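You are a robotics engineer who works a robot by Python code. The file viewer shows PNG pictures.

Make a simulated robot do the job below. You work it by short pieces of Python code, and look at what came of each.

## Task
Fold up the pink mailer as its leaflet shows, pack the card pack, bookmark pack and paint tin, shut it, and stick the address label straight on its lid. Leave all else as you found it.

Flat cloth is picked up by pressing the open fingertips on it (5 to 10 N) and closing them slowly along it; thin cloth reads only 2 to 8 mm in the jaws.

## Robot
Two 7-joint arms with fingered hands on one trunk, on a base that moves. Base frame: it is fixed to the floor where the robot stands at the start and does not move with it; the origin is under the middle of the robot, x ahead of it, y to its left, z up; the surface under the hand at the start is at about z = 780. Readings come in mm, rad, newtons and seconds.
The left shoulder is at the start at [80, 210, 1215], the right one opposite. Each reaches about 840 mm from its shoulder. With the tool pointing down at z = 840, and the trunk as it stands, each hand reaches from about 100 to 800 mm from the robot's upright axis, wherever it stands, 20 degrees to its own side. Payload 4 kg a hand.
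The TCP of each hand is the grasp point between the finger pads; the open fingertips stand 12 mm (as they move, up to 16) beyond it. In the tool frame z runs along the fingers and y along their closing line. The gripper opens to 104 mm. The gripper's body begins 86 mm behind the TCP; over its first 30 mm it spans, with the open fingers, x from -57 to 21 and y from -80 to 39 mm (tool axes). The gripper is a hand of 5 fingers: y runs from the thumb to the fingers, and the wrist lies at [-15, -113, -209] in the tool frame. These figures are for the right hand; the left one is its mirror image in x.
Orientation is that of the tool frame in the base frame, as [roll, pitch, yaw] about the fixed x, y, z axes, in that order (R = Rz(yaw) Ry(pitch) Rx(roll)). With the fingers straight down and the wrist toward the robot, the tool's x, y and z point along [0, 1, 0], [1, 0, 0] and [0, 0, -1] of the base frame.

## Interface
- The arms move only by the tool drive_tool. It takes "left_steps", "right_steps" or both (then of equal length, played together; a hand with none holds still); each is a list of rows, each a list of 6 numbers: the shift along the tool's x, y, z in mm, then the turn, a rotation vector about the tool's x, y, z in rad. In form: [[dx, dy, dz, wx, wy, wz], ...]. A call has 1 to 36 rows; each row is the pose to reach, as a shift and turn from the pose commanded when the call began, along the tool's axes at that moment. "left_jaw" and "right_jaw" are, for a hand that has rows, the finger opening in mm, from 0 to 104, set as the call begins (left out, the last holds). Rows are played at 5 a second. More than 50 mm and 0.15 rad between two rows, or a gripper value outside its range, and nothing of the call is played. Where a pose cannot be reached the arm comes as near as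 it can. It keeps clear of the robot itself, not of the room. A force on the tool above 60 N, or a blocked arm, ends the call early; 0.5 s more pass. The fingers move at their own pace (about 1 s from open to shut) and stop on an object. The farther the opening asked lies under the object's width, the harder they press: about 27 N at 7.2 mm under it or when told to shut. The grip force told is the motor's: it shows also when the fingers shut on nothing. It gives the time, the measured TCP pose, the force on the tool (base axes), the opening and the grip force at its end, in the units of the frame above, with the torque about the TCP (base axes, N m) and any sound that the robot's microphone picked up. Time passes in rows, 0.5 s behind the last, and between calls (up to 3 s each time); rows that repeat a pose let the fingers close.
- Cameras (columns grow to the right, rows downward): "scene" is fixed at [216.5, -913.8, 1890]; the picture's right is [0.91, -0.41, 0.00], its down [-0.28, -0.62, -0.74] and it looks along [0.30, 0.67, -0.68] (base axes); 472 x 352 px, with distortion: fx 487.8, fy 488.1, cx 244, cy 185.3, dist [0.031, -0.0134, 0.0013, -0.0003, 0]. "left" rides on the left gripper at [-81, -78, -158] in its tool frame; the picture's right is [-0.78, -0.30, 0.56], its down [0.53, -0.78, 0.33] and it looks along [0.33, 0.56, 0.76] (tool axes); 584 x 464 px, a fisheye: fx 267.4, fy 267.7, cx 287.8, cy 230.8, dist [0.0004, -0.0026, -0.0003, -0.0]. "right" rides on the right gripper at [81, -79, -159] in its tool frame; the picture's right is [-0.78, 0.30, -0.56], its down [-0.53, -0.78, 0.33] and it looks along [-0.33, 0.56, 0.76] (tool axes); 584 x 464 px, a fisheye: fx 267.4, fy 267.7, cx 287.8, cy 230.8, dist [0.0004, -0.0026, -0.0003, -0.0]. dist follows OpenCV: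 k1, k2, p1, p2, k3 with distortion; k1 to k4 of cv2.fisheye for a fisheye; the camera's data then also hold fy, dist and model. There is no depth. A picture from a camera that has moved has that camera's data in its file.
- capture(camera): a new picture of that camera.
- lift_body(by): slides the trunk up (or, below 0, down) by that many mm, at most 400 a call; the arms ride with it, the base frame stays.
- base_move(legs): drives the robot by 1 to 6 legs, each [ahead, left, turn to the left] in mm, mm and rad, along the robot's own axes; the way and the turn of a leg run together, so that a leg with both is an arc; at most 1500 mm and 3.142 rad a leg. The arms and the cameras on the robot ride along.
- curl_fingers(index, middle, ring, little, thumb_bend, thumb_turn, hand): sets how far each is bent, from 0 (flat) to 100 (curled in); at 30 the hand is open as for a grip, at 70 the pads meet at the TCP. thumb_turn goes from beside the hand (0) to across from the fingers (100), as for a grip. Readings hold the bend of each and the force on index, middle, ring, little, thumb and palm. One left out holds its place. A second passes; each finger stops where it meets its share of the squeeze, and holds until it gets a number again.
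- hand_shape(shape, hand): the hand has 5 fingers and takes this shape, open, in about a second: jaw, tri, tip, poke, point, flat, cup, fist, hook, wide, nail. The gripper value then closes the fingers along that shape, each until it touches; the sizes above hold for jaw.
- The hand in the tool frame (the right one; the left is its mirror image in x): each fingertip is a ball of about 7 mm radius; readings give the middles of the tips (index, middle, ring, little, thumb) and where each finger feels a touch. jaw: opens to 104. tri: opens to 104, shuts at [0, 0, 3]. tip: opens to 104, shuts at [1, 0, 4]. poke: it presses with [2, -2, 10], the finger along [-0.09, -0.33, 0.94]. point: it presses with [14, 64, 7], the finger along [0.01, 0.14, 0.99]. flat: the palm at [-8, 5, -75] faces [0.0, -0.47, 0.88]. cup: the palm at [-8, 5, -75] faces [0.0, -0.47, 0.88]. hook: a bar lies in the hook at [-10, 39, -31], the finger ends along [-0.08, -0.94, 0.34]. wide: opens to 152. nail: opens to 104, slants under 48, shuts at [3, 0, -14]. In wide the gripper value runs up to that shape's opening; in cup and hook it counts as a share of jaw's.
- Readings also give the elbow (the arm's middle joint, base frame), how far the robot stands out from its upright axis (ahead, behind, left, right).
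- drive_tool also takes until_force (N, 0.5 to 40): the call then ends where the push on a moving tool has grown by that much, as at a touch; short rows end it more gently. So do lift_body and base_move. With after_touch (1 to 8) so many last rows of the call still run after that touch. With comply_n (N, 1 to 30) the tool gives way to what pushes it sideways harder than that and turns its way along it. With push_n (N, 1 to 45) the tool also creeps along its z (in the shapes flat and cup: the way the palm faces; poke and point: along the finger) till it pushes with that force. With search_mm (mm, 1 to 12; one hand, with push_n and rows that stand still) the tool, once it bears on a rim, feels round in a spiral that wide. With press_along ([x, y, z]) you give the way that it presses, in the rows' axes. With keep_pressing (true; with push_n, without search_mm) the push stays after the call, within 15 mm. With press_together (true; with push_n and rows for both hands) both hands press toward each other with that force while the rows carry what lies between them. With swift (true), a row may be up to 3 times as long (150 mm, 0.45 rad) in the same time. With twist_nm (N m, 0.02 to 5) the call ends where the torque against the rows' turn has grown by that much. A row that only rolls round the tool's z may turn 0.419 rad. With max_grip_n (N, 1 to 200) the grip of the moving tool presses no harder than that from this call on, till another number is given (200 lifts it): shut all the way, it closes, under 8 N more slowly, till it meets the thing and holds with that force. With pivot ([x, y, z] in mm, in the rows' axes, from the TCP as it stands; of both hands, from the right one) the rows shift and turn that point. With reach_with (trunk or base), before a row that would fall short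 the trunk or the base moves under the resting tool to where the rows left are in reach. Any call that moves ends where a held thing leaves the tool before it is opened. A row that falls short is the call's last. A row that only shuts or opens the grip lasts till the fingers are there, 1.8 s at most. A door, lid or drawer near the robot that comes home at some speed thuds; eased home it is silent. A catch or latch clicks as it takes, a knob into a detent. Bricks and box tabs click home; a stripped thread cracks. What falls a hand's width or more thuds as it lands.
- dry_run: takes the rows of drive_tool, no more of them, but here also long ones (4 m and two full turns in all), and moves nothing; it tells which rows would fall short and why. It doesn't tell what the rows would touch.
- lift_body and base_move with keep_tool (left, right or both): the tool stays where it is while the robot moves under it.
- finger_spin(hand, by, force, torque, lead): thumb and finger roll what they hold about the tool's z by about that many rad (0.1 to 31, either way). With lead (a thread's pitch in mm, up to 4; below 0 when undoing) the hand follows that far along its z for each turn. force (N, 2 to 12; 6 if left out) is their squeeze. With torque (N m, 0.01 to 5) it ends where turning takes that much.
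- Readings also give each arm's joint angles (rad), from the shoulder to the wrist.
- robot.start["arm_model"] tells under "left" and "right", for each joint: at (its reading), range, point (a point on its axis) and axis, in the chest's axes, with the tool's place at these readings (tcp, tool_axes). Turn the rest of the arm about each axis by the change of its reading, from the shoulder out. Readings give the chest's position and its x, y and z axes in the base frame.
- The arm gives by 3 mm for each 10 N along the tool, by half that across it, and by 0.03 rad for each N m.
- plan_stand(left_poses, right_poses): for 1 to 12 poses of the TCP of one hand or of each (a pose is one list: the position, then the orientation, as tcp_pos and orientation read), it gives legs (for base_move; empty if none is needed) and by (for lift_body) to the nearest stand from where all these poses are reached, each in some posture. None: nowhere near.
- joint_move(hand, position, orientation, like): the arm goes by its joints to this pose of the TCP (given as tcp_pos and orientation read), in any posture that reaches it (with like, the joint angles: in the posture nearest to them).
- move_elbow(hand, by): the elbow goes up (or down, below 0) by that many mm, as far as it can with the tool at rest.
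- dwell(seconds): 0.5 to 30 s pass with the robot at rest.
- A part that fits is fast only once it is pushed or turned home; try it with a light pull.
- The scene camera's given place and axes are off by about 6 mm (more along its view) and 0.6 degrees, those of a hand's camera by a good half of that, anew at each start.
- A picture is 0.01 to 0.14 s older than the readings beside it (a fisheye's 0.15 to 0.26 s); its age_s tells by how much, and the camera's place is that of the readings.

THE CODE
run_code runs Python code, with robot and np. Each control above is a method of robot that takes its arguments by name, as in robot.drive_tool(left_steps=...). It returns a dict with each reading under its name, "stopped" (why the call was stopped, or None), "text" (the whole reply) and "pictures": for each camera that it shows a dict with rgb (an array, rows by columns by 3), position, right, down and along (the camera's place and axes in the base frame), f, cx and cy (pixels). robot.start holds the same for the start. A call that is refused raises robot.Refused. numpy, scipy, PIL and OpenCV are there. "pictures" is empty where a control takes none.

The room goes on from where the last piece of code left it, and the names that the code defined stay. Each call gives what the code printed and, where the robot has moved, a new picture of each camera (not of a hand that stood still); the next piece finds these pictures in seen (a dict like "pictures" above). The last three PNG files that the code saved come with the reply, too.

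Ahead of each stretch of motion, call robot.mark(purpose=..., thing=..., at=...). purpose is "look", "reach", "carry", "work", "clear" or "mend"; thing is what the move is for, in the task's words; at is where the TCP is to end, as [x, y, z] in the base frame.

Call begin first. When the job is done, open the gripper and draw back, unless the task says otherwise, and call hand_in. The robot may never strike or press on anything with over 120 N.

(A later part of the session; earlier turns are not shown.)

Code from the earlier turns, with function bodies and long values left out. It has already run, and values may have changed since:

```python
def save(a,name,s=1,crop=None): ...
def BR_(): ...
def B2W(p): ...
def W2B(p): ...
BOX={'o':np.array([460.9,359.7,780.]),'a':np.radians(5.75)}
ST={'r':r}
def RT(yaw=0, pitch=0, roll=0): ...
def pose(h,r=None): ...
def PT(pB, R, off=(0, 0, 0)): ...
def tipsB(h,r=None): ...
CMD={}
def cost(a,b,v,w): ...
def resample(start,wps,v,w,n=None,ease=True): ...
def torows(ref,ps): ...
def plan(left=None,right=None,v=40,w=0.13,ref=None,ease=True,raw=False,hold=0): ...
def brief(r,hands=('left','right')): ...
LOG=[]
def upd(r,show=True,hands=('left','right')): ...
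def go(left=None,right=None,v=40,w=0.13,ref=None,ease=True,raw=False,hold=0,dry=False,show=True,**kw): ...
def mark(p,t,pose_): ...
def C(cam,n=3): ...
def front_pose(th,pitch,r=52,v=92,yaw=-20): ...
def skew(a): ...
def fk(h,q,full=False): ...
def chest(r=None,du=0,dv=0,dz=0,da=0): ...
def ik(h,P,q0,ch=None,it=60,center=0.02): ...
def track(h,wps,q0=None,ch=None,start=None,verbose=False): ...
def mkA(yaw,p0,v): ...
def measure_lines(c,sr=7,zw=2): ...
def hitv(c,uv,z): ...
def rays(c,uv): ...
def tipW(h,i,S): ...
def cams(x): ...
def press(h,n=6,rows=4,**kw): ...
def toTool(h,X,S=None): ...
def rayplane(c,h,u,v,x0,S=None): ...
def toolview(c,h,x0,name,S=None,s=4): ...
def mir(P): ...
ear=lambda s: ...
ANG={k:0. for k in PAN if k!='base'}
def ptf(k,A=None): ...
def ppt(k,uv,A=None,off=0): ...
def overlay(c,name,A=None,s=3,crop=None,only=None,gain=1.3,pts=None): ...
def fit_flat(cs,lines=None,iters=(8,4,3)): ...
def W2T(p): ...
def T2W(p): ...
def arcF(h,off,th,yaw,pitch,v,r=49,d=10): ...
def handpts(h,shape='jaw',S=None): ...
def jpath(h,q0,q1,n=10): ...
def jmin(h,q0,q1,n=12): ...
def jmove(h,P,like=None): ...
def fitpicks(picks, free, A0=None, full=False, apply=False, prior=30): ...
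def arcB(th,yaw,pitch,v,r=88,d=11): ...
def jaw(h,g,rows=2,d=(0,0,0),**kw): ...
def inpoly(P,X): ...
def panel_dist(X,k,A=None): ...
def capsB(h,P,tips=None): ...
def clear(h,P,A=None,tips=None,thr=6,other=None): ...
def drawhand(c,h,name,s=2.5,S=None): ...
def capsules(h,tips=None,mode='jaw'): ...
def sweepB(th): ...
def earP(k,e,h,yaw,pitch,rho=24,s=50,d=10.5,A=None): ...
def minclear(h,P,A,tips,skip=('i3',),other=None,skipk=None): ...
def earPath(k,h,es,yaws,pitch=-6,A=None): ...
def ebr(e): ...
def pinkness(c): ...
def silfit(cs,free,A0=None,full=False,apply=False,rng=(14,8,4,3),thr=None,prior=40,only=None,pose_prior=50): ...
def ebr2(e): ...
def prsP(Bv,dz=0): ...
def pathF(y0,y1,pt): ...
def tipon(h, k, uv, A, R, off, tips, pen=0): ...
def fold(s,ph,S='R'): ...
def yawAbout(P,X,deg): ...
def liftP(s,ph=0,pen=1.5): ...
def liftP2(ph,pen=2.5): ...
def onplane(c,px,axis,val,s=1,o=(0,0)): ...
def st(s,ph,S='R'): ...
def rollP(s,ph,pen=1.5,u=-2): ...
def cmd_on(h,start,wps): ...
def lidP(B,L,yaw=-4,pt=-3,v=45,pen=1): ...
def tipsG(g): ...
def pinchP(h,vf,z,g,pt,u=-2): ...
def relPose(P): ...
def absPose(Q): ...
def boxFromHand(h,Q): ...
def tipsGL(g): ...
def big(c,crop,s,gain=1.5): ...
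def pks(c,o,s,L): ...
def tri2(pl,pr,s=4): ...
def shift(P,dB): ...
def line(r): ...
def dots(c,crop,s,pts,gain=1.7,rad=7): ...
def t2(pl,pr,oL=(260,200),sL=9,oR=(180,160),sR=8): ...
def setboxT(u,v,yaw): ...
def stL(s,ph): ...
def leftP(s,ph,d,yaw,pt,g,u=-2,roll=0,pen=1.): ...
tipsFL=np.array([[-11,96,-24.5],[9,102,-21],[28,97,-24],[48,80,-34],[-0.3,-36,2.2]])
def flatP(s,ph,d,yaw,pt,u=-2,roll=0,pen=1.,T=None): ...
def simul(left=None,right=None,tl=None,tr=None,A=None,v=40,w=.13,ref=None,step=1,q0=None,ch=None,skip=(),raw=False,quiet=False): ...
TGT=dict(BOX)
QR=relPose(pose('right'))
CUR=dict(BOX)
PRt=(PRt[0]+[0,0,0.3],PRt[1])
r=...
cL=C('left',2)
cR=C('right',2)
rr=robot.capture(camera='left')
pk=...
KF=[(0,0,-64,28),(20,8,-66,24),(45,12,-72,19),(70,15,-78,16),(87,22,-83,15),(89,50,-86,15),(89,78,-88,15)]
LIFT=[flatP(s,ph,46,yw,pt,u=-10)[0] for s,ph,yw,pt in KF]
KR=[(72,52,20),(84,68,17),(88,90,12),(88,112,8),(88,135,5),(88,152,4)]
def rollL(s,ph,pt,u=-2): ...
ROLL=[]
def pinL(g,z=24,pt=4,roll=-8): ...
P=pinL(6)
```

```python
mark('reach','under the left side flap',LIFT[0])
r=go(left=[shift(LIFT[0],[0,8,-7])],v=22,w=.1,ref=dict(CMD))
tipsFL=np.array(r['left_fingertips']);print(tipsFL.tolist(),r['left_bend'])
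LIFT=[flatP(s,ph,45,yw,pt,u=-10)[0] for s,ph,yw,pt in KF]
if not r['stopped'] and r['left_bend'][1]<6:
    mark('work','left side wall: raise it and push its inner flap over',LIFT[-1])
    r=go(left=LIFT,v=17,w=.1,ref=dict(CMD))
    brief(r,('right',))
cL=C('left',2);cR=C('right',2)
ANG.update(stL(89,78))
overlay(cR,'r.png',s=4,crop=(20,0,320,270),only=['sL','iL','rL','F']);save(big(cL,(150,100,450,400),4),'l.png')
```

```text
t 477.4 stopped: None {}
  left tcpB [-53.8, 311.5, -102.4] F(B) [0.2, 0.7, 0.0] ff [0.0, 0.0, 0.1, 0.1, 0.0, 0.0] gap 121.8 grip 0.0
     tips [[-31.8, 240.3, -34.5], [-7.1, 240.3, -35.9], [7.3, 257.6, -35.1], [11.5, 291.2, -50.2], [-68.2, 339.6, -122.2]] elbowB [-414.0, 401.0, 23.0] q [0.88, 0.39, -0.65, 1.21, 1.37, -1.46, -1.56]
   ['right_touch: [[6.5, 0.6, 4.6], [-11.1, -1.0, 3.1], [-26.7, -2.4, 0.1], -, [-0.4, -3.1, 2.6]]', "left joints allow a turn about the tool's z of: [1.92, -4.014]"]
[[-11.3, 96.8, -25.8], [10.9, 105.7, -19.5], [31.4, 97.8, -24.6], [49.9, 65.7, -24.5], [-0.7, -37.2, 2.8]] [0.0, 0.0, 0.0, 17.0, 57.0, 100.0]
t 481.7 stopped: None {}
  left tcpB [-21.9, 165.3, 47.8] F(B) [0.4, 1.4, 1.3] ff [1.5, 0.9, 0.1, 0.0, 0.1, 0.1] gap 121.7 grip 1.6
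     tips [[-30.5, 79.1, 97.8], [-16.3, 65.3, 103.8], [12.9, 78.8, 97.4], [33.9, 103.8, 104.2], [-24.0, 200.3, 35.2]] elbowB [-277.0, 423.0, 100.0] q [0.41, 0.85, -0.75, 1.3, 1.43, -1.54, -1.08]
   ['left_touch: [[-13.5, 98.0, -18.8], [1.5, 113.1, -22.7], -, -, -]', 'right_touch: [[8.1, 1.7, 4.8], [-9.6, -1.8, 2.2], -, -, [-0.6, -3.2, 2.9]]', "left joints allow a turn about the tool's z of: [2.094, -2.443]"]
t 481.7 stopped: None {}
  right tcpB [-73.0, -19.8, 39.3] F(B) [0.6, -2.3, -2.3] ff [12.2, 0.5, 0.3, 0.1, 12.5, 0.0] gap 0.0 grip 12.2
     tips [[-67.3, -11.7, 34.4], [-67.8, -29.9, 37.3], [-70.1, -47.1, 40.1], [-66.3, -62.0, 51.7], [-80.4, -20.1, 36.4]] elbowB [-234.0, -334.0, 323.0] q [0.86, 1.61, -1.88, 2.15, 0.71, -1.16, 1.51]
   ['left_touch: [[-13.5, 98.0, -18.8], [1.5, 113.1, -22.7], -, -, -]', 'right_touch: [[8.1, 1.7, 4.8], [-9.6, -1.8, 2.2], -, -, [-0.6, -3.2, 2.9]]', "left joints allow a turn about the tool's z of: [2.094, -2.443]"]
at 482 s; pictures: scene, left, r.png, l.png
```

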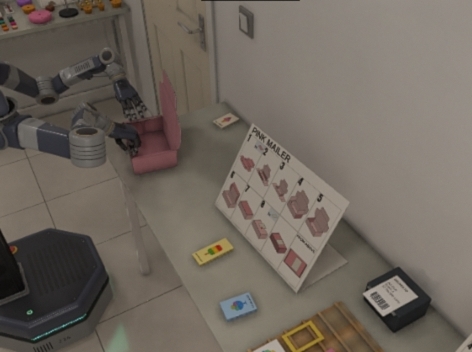

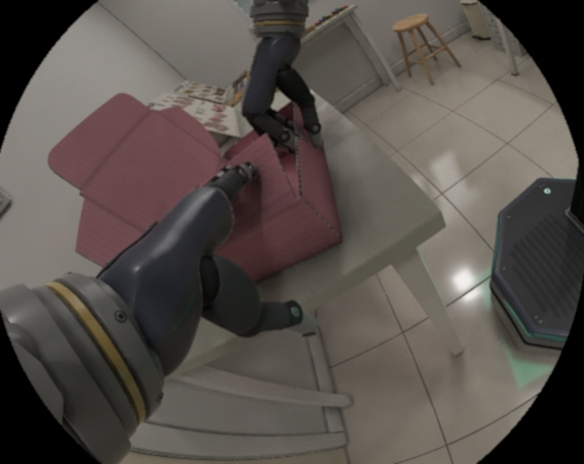

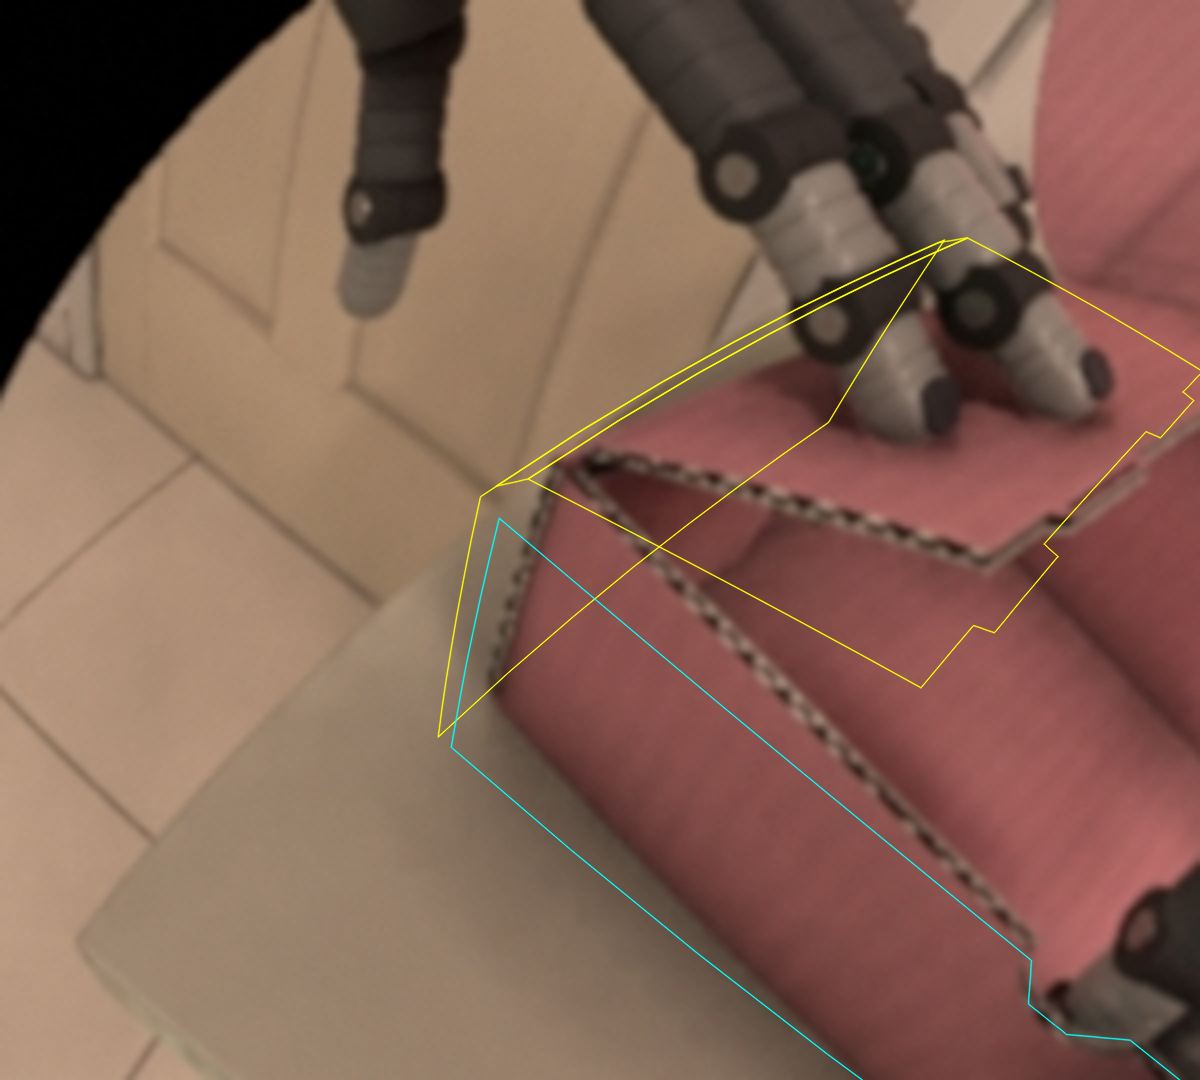

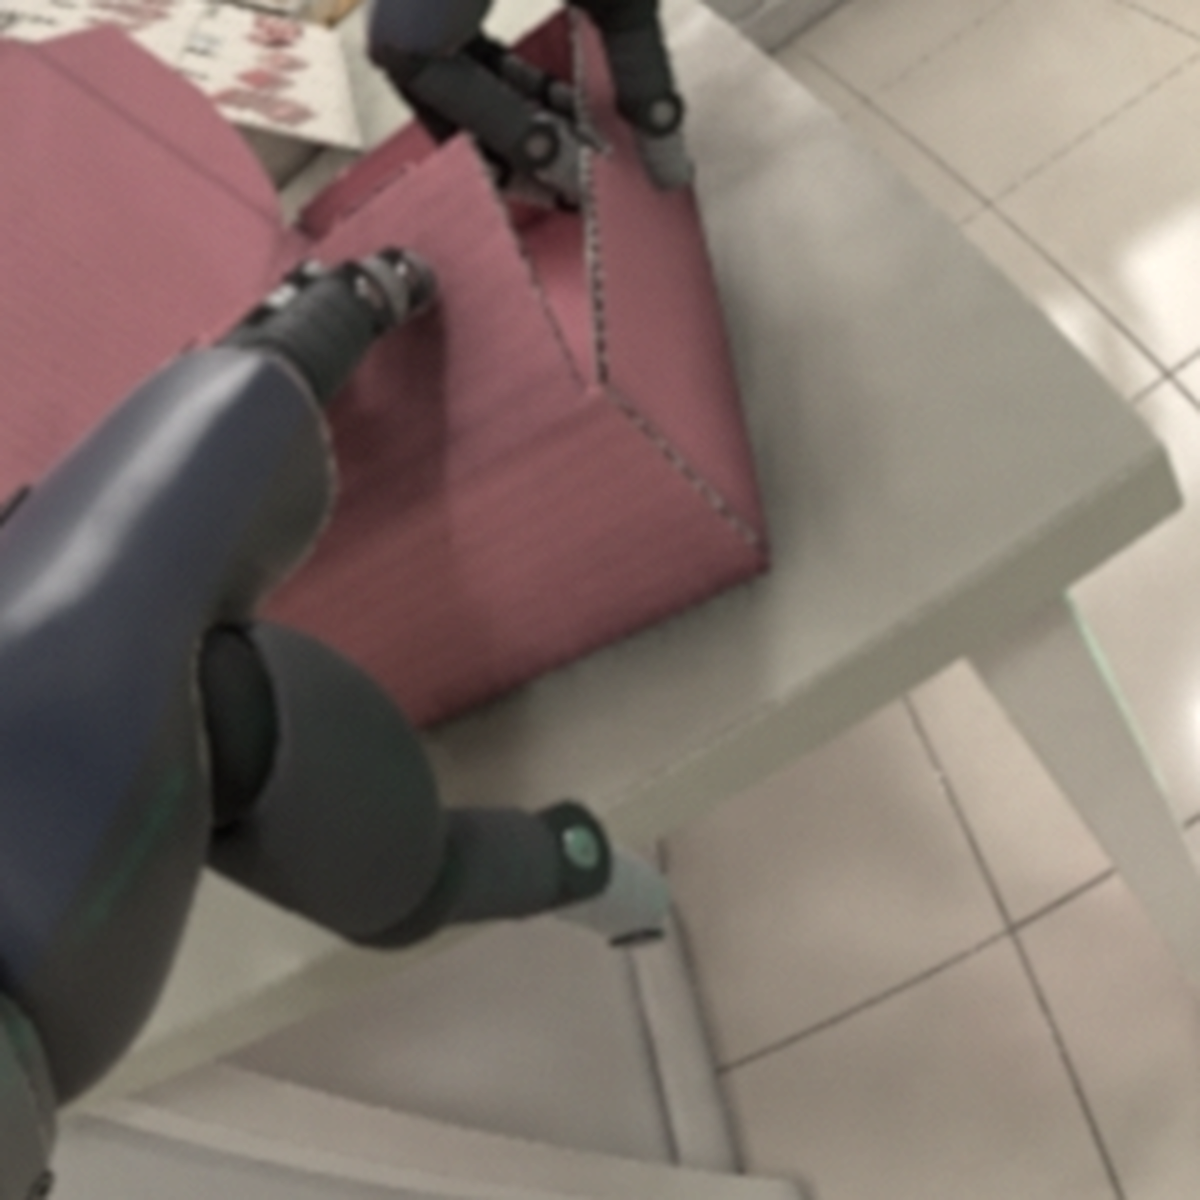

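```python
pk=pks(cR,(20,0),4,[('base',(-74.4,116),(492,690)),('F',(-141.4,112.5),(575,468)),('iL',(-68,257),(988,565)),('F',(-141.4,10),(1030,940)),('iL',(-71.3,191.5),(600,460))])+\
   pks(cL,(150,100),4,[('base',(-74.4,116),(770,562)),('sL',(-74.6,183.5),(600,390)),('iL',(-68,257),(470,133)),('F',(-132,0),(603,152)),('B',(142.7,-112.5),(295,228))])
A,R,t=fitpicks(pk,['F','B','sL','rL','iL'],full=True,prior=15)
A,R,t=fitpicks(pk,['F','B','sL','rL','iL'],apply=True,prior=15)
print(W2T(BOX['o']),np.degrees(BOX['a'])-5.81);brief(ST['r'])
overlay(cR,'r.png',s=2);overlay(cL,'l.png',s=3,crop=(30,60,450,400))
```

```text
pose [-0.3 -8.4 -7.6 -2.8  0.2  1.1] {'F': np.float64(90.3), 'B': np.float64(83.5), 'sL': np.float64(90.3), 'rL': np.float64(58.0), 'iL': np.float64(1.2)} res [[-0.9, -0.1], [0.1, 0.2], [0.1, -0.2], [0.5, 0.2], [2.6, -0.8], [0.6, 0.2], [0.6, -0.0], [0.5, 0.3], [1.1, 0.7], [-0.8, -0.7]]
pose [ 1.5 -8.2 -7. ] {'F': np.float64(89.8), 'B': np.float64(86.3), 'sL': np.float64(89.8), 'rL': np.float64(64.4), 'iL': np.float64(-4.5)} res [[-0.0, -0.8], [-0.9, -0.1], [-0.5, -0.2], [1.7, -0.3], [1.8, -1.0], [-0.5, -0.4], [0.7, -0.9], [0.9, -0.4], [0.3, -0.1], [-2.4, -2.6]]
[ 40.83412621 167.9561616    0.        ] -11.092230866305604
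t 481.7 stopped: None {'heard': 'click, click'}
  left tcpB [-44.4, 169.3, 47.8] F(B) [0.3, 1.4, 1.3] ff [1.5, 0.9, 0.1, 0.0, 0.1, 0.1] gap 121.7 grip 1.6
     tips [[-42.4, 82.7, 97.8], [-26.7, 70.8, 103.8], [0.7, 87.7, 97.4], [18.5, 115.1, 104.2], [-50.7, 203.9, 35.2]] elbowB [-329.0, 394.0, 100.0] q [0.41, 0.85, -0.75, 1.3, 1.43, -1.54, -1.08]
  right tcpB [-72.6, -20.6, 39.3] F(B) [0.9, -2.2, -2.3] ff [12.2, 0.5, 0.3, 0.1, 12.5, 0.0] gap 0.0 grip 12.2
     tips [[-67.9, -11.8, 34.4], [-66.2, -29.9, 37.3], [-66.3, -47.3, 40.1], [-60.8, -61.6, 51.7], [-79.9, -21.8, 36.4]] elbowB [-194.0, -352.0, 323.0] q [0.86, 1.61, -1.88, 2.15, 0.71, -1.16, 1.51]
   ['left_touch: [[-13.5, 98.0, -18.8], [1.5, 113.1, -22.7], -, -, -]', 'right_touch: [[8.1, 1.7, 4.8], [-9.6, -1.8, 2.2], -, -, [-0.6, -3.2, 2.9]]', "left joints allow a turn about the tool's z of: [2.094, -2.443]"]
at 482 s; pictures: r.png, l.png
```

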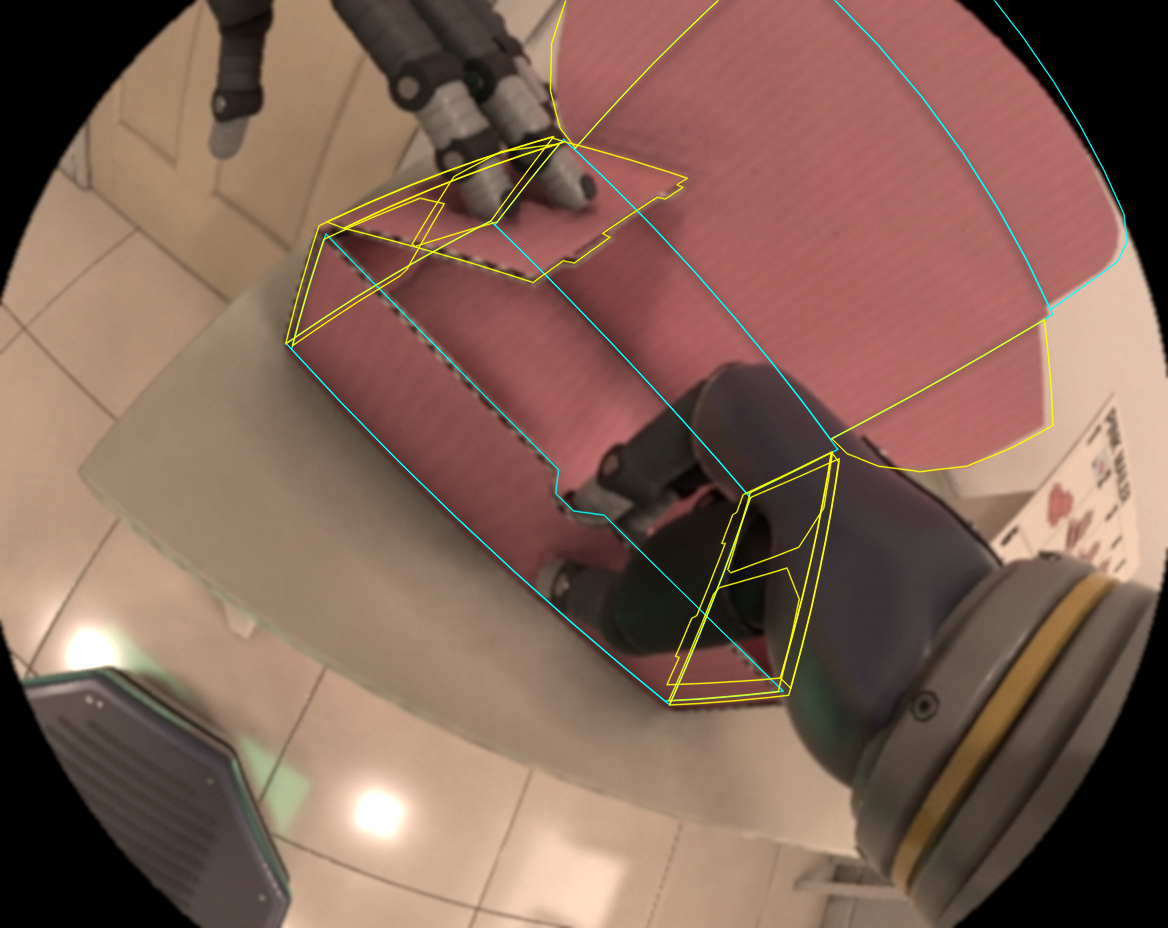

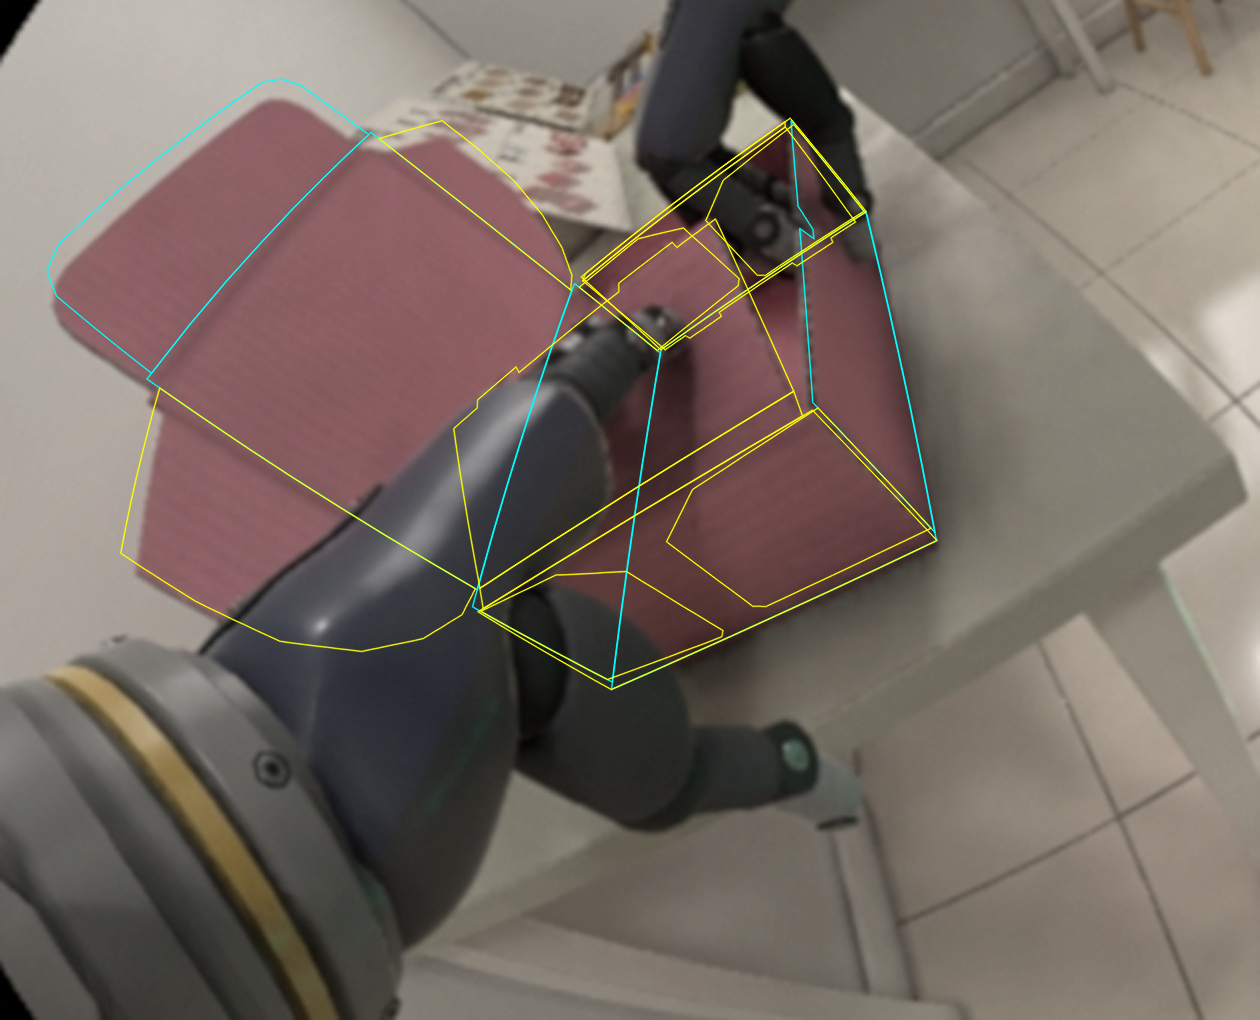

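```python
ST['r'].pop('heard',None)
def upd(r,show=True,hands=('left','right')):
    ST['r']={**ST['r'],**r};ST['r'].pop('heard',None);LOG.append({k:v for k,v in r.items() if k!='pictures'})
    if 'heard' in r: print('HEARD',r['heard'])
    if show: brief(r,hands)
    return r
ANG.update({'B':84,'L':0})
Pt,d,n=leftP(80,48,46,-85,19,58,u=-16,roll=-2,pen=0.)
print(W2B(Pt[0]),W2B(Pt[0]+tipsGL(58)@Pt[1].T).round().tolist())
S=resample(CMD['left'],[Pt],40,.13,n=7,ease=False)
fr=[.2,.38,.55,.7,.83,.93,1.];p0=CMD['left'][0]
S=[(np.r_[P[0][:2],p0[2]+(Pt[0][2]-p0[2])*f],P[1]) for P,f in zip(S,fr)]
KR=[(86,64,17,-86,-14),(88,90,12,-87,-10),(88,112,8,-87,-7),(88,135,5,-87,-4),(88,152,4,-87,-2)]
ROLL=[leftP(s,ph,min(49,56-(s+ph-113)*.085),yw,pt,58,u=u,roll=-4,pen=1.)[0] for s,ph,pt,yw,u in KR]
mark('work','left inner flap: roll it over the ears',ROLL[-1])
r=go(left=S,raw=True,ref=dict(CMD),left_jaw=58)
if not r['stopped']:
    r=go(left=ROLL,v=9,w=.06,ref=dict(CMD),until_force=7)
    brief(r,('right',))
cL=C('left',2);cR=C('right',2)
ANG.update(stL(88,152))
overlay(cR,'r.png',s=4,crop=(70,0,370,270),only=['sL','iL','rL','F']);save(big(cL,(150,100,450,400),4),'l.png')
```

```text
[-30.33574136 140.29243243 110.80360732] [[-33.0, 104.0, 119.0], [-16.0, 106.0, 118.0], [0.0, 108.0, 121.0], [16.0, 112.0, 133.0], [-34.0, 174.0, 97.0]]
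t 484.3 stopped: None {}
  left tcpB [-30.0, 141.1, 111.1] F(B) [-0.3, 0.1, 1.6] ff [0.0, 2.0, 0.0, 0.0, 0.0, 0.0] gap 74.8 grip 0.2
     tips [[-30.6, 90.0, 123.7], [-14.8, 99.6, 121.2], [0.6, 108.8, 121.9], [17.0, 112.3, 134.0], [-34.0, 175.0, 96.2]] elbowB [-286.0, 384.0, 132.0] q [0.28, 1.01, -0.67, 1.18, 1.54, -1.6, -1.03]
   ['left_touch: [-, [14.7, 42.9, 12.0], -, -, -]', 'right_touch: [[5.6, 1.3, 4.7], [-8.4, -2.6, 2.4], [-26.7, -5.3, -1.4], -, [-1.0, -3.0, 3.4]]', "left joints allow a turn about the tool's z of: [1.222, -4.014]"]
t 487.5 stopped: stopped in row 8 (left hand): the force on the tool changed by as much as was asked; the commanded pose now lies on the row's line, as far along as the tool got {}
  left tcpB [-23.4, 101.0, 86.8] F(B) [-0.1, 0.9, 2.4] ff [0.0, 1.2, 0.1, 0.0, 1.0, 0.1] gap 58.1 grip 0.1
     tips [[-27.1, 64.0, 90.8], [-10.8, 65.6, 89.6], [6.1, 66.5, 92.3], [23.1, 68.0, 104.0], [-26.1, 136.9, 75.5]] elbowB [-264.0, 363.0, 150.0] q [0.16, 1.07, -0.75, 1.09, 1.48, -1.56, -1.0]
   ['left_touch: [-, [12.2, 32.5, 9.9], -, -, [-0.6, -36.5, 9.8]]', 'right_touch: [[5.9, 1.4, 4.8], [-8.7, -2.1, 2.0], [-25.7, -5.6, -1.3], -, [-1.1, -3.7, 2.9]]', "left joints allow a turn about the tool's z of: [1.047, -3.665]", "stopped in row 8 (left hand): the force on the tool changed by as much as was asked; the commanded pose now lies on the row's line, as far along as the tool got"]
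t 487.5 stopped: stopped in row 8 (left hand): the force on the tool changed by as much as was asked; the commanded pose now lies on the row's line, as far along as the tool got {}
  right tcpB [-73.5, -18.4, 38.6] F(B) [-0.1, -0.4, -0.2] ff [9.7, 1.3, 1.6, 0.0, 11.8, 0.0] gap 0.0 grip 12.4
     tips [[-69.2, -10.8, 33.7], [-67.1, -27.8, 36.5], [-66.9, -44.1, 39.1], [-61.5, -59.5, 50.8], [-80.9, -19.8, 35.5]] elbowB [-194.0, -352.0, 323.0] q [0.86, 1.61, -1.88, 2.15, 0.72, -1.16, 1.51]
   ['left_touch: [-, [12.2, 32.5, 9.9], -, -, [-0.6, -36.5, 9.8]]', 'right_touch: [[5.9, 1.4, 4.8], [-8.7, -2.1, 2.0], [-25.7, -5.6, -1.3], -, [-1.1, -3.7, 2.9]]', "left joints allow a turn about the tool's z of: [1.047, -3.665]", "stopped in row 8 (left hand): the force on the tool changed by as much as was asked; the commanded pose now lies on the row's line, as far along as the tool got"]
at 487 s; pictures: scene, left, r.png, l.png
```

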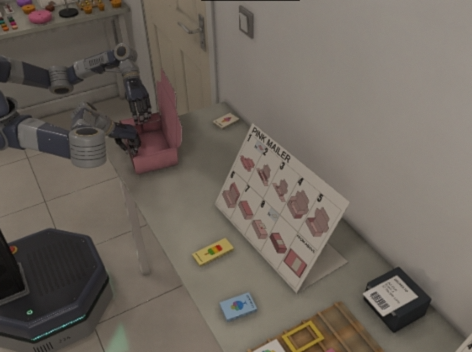

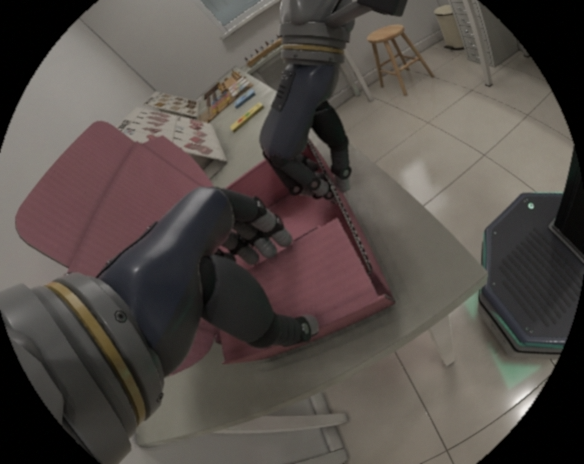

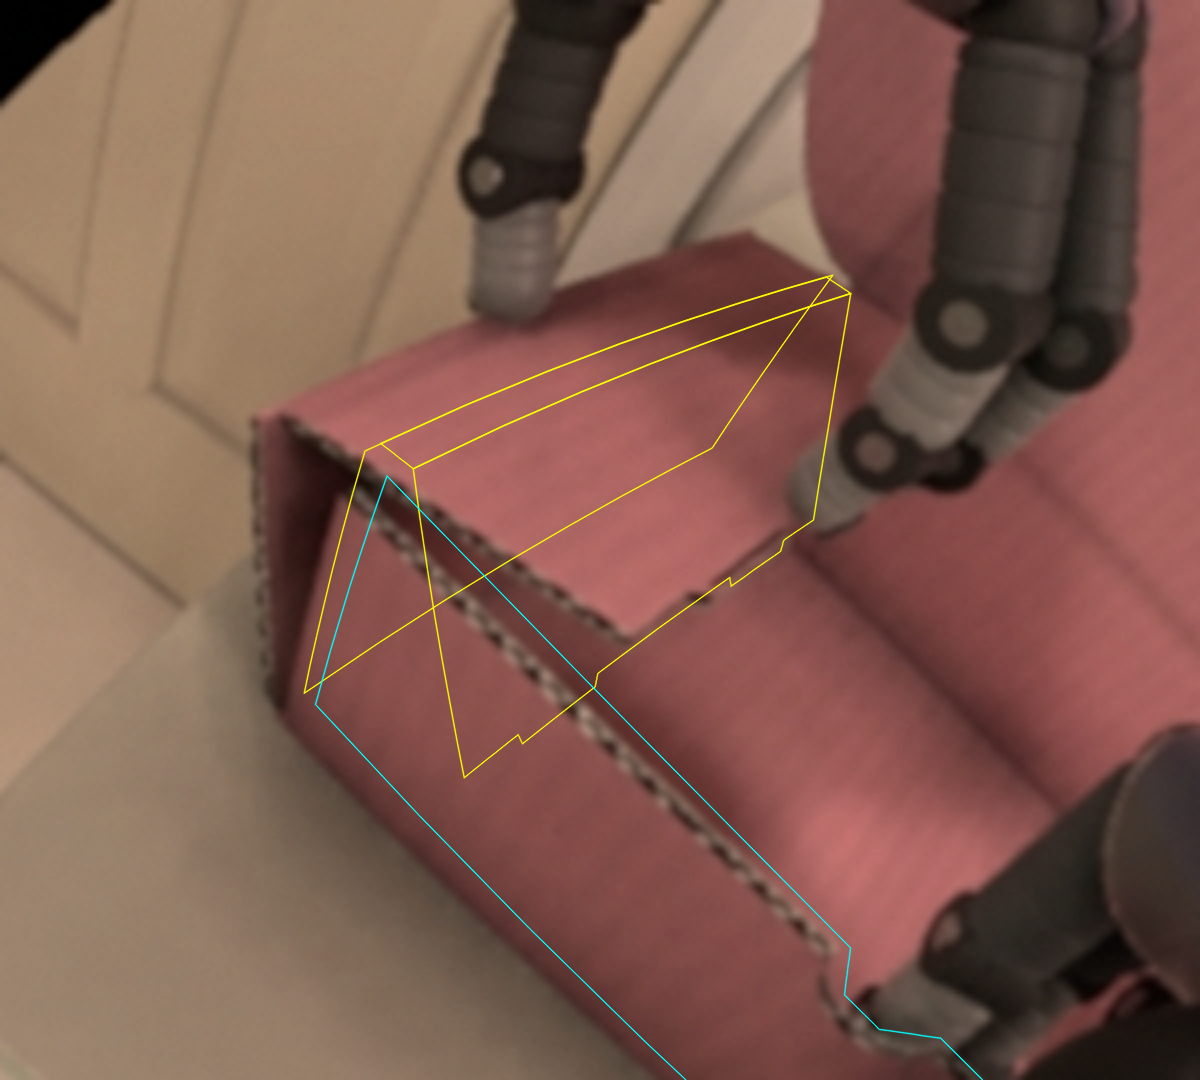

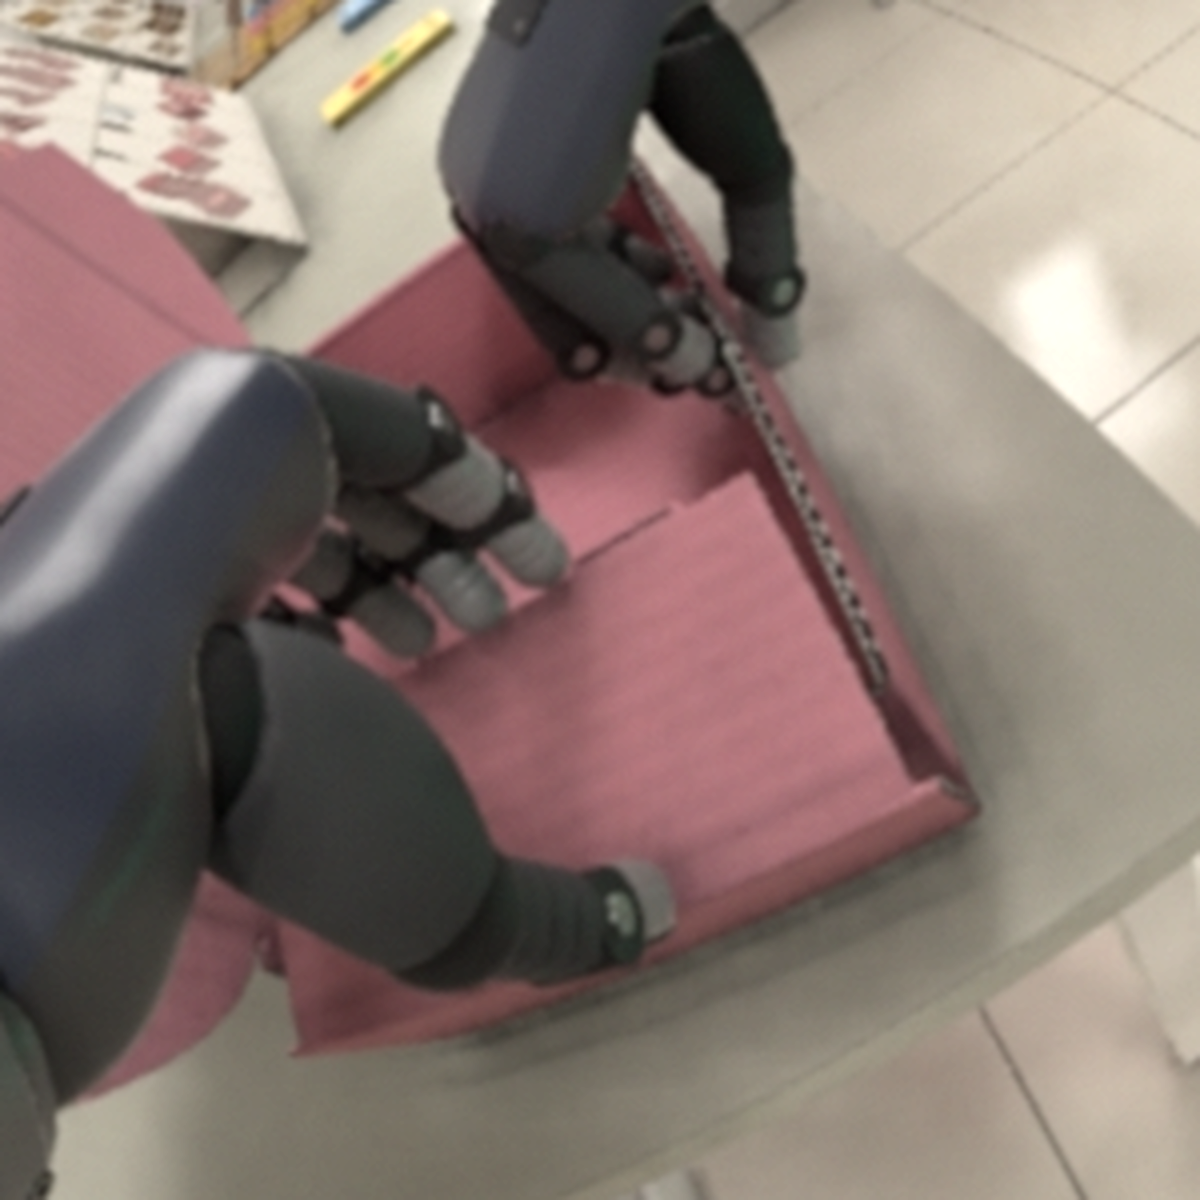

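```python
ANG.update({'sL':73,'rL':90,'iL':3})
pk=pks(cR,(70,0),4,[('base',(-74.4,116),(277,700)),('F',(-141.4,112.5),(345,487)),('iL',(-68,257),(628,640)),('F',(-141.4,10),(835,950)),('sL',(-74.6,183.5),(256,420)),('sL',(74.6,183.5),(750,232))])+\
   pks(cL,(150,100),4,[('base',(-74.4,116),(978,805)),('sL',(-74.6,183.5),(940,785)),('iL',(-68,257),(752,472)),('F',(-141.4,112.5),(882,690)),('sL',(74.6,183.5),(295,1052))])
A,R,t=fitpicks(pk,['F','sL','rL','iL'],apply=True,prior=15)
print(W2T(BOX['o']),np.degrees(BOX['a'])-5.81,tipsB('left').round(1).tolist())
print(ppt('iL',[(-10,257),(-10,191.5)]),ppt('sL',(-26,183.5)))
overlay(cL,'l.png',s=3,crop=(130,90,450,400))
```

```text
pose [-2.8  4.   1.9] {'F': np.float64(90.5), 'sL': np.float64(73.8), 'rL': np.float64(91.5), 'iL': np.float64(4.7)} res [[-0.3, 1.1], [2.0, -0.8], [0.8, -0.2], [0.2, -0.1], [1.5, -2.1], [0.0, -0.4], [1.8, 1.6], [0.3, 0.2], [1.4, 0.2], [1.9, -2.6], [0.2, -0.2]]
[ 38.89943858 172.41876968   0.        ] -9.162036432919951 [[-22.4, 60.8, 90.8], [-5.9, 61.9, 89.6], [11.0, 62.2, 92.3], [28.0, 63.1, 104.0], [-18.8, 133.6, 75.5]]
[[-10.          62.59503438  79.54853515]
 [-10.         127.09562049  68.15009707]] [-26.         134.83357942  66.11933574]
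at 487 s; pictures: l.png
```

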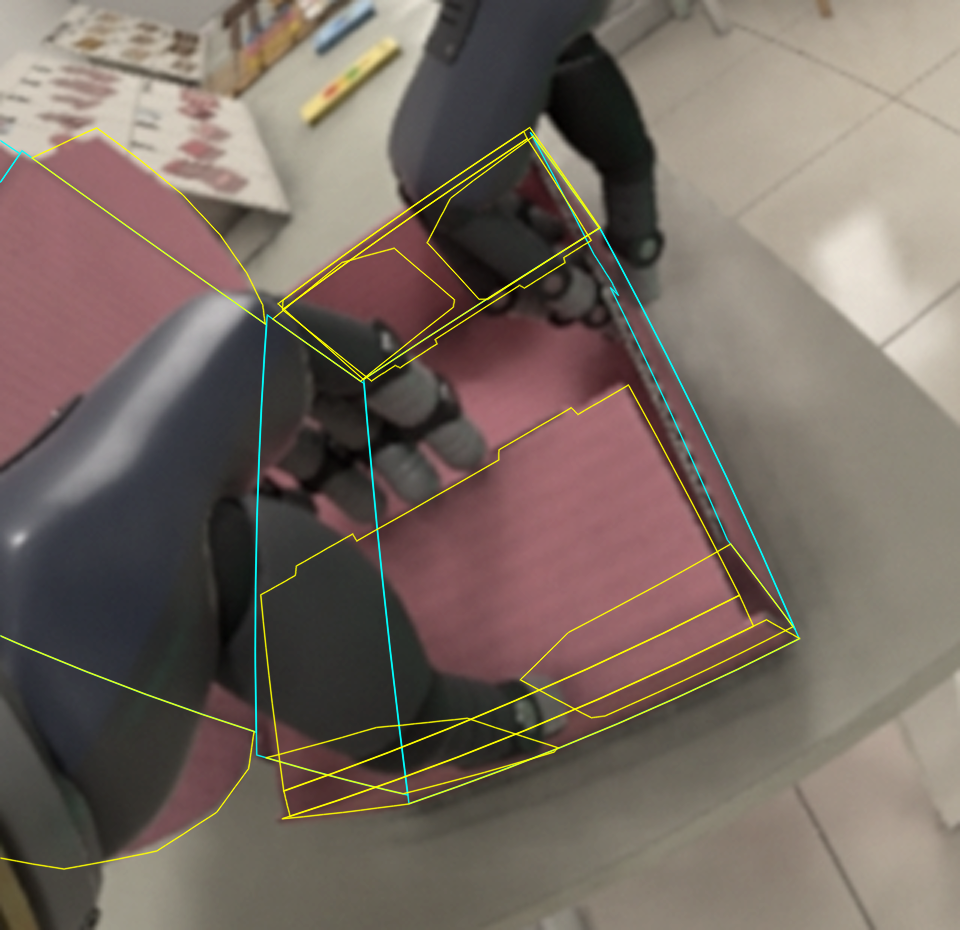

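```python
def thP(g,zf,pt,vth=125.6,u=-6,roll=-5,yaw=-89):
    T=tipsGL(g);R=RT(yaw,pt,roll);P=PT([u,vth,0],R,T[4]);z=W2B(P[0]+R@T[1])[2];return shift(P,[0,0,zf-z])
P1=PT([-6,64.5,89.5],RT(-88,21,-4),tipsGL(58)[1])
W=[thP(48,86,20,126.5,u=-17),thP(48,84,19,125.6,u=-17),thP(48,70,14,u=-15),thP(48,52,9,u=-12),thP(48,37,6,u=-9)]
for P in [P1]+W: print(W2B(P[0]+tipsGL(48)@P[1].T)[[1,4]].round().tolist())
mark('mend','left side wall: thumb outside, wall upright',P1)
r=upd(robot.curl_fingers(thumb_bend=30,hand='left'),hands=('left',))
if not r['stopped']:
    r=go(left=[P1],v=6,w=.07,ease=False)
mark('work','left inner flap: roll it over the ears',W[-1])
if not r['stopped']:
    r=go(left=W[:2],v=2.5,w=.07,ease=False,ref=dict(CMD),left_jaw=48)
cL=C('left',2);cR=C('right',2)
ANG.update({'sL':89,'rL':85,'iL':0})
overlay(cR,'r.png',s=4,crop=(70,0,370,270),only=['sL','iL','rL','F']);save(big(cL,(150,100,450,400),4),'l.png')
```

```text
[[-6.0, 69.0, 88.0], [-21.0, 128.0, 67.0]]
[[-3.0, 67.0, 86.0], [-17.0, 126.0, 67.0]]
[[-3.0, 66.0, 84.0], [-17.0, 126.0, 66.0]]
[[-1.0, 65.0, 70.0], [-15.0, 126.0, 57.0]]
[[1.0, 64.0, 52.0], [-12.0, 126.0, 45.0]]
[[4.0, 63.0, 37.0], [-9.0, 126.0, 33.0]]
t 488.4 stopped: None {}
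  left tcpB [-15.8, 96.5, 87.1] F(B) [0.0, -0.8, 1.6] ff [0.0, 1.4, 0.0, 0.1, 0.0, 0.0] gap 80.4 grip 0.2
     tips [[-20.7, 59.6, 90.7], [-3.9, 61.6, 89.9], [12.7, 61.1, 92.1], [29.8, 61.9, 103.7], [-15.1, 153.5, 74.2]] elbowB [-249.0, 366.0, 154.0] q [0.16, 1.08, -0.76, 1.08, 1.48, -1.56, -0.99]
   ['left_touch: [-, [12.0, 32.5, 9.8], -, -, -]', 'right_touch: [[6.1, 1.0, 5.2], [-9.0, -2.6, 1.7], [-26.0, -5.3, -0.5], -, [-0.8, -2.6, 3.2]]']
t 489.3 stopped: None {}
  left tcpB [-20.6, 98.4, 79.1] F(B) [-0.4, 0.6, 1.1] ff [0.0, 1.1, 0.0, 0.0, 0.0, 0.1] gap 80.4 grip 0.4
     tips [[-24.8, 62.5, 88.7], [-6.7, 63.7, 88.2], [8.5, 65.0, 90.3], [25.4, 68.1, 102.0], [-19.4, 153.5, 56.8]] elbowB [-269.0, 369.0, 125.0] q [0.21, 0.96, -0.69, 1.12, 1.54, -1.52, -1.08]
   ['left_touch: [-, [11.6, 32.8, 10.3], -, -, -]', 'right_touch: [[6.5, 0.5, 4.9], [-10.1, -1.5, 1.4], [-25.9, -5.2, -0.7], -, [-0.8, -2.8, 2.6]]', "left joints allow a turn about the tool's z of: [1.047, -4.014]"]
t 490.4 stopped: None {}
  left tcpB [-16.0, 97.3, 76.0] F(B) [2.5, 5.3, 1.1] ff [3.1, 0.0, 0.0, 0.0, 7.0, 0.0] gap 35.2 grip 21.2
     tips [[-20.1, 81.7, 80.9], [-4.4, 74.2, 81.7], [11.7, 71.8, 82.6], [28.6, 72.8, 92.9], [-17.0, 117.3, 65.4]] elbowB [-260.0, 366.0, 131.0] q [0.18, 1.0, -0.7, 1.05, 1.54, -1.54, -1.09]
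   ['left_touch: [[-2.2, 15.1, 9.0], -, -, -, [0.5, -16.0, 5.1]]', 'right_touch: [[5.7, 1.7, 5.6], [-8.7, -2.4, 2.2], [-26.2, -6.1, -1.7], -, [-1.5, -4.4, 3.5]]', "left joints allow a turn about the tool's z of: [1.047, -3.84]"]
at 491 s; pictures: scene, left, r.png, l.png
```

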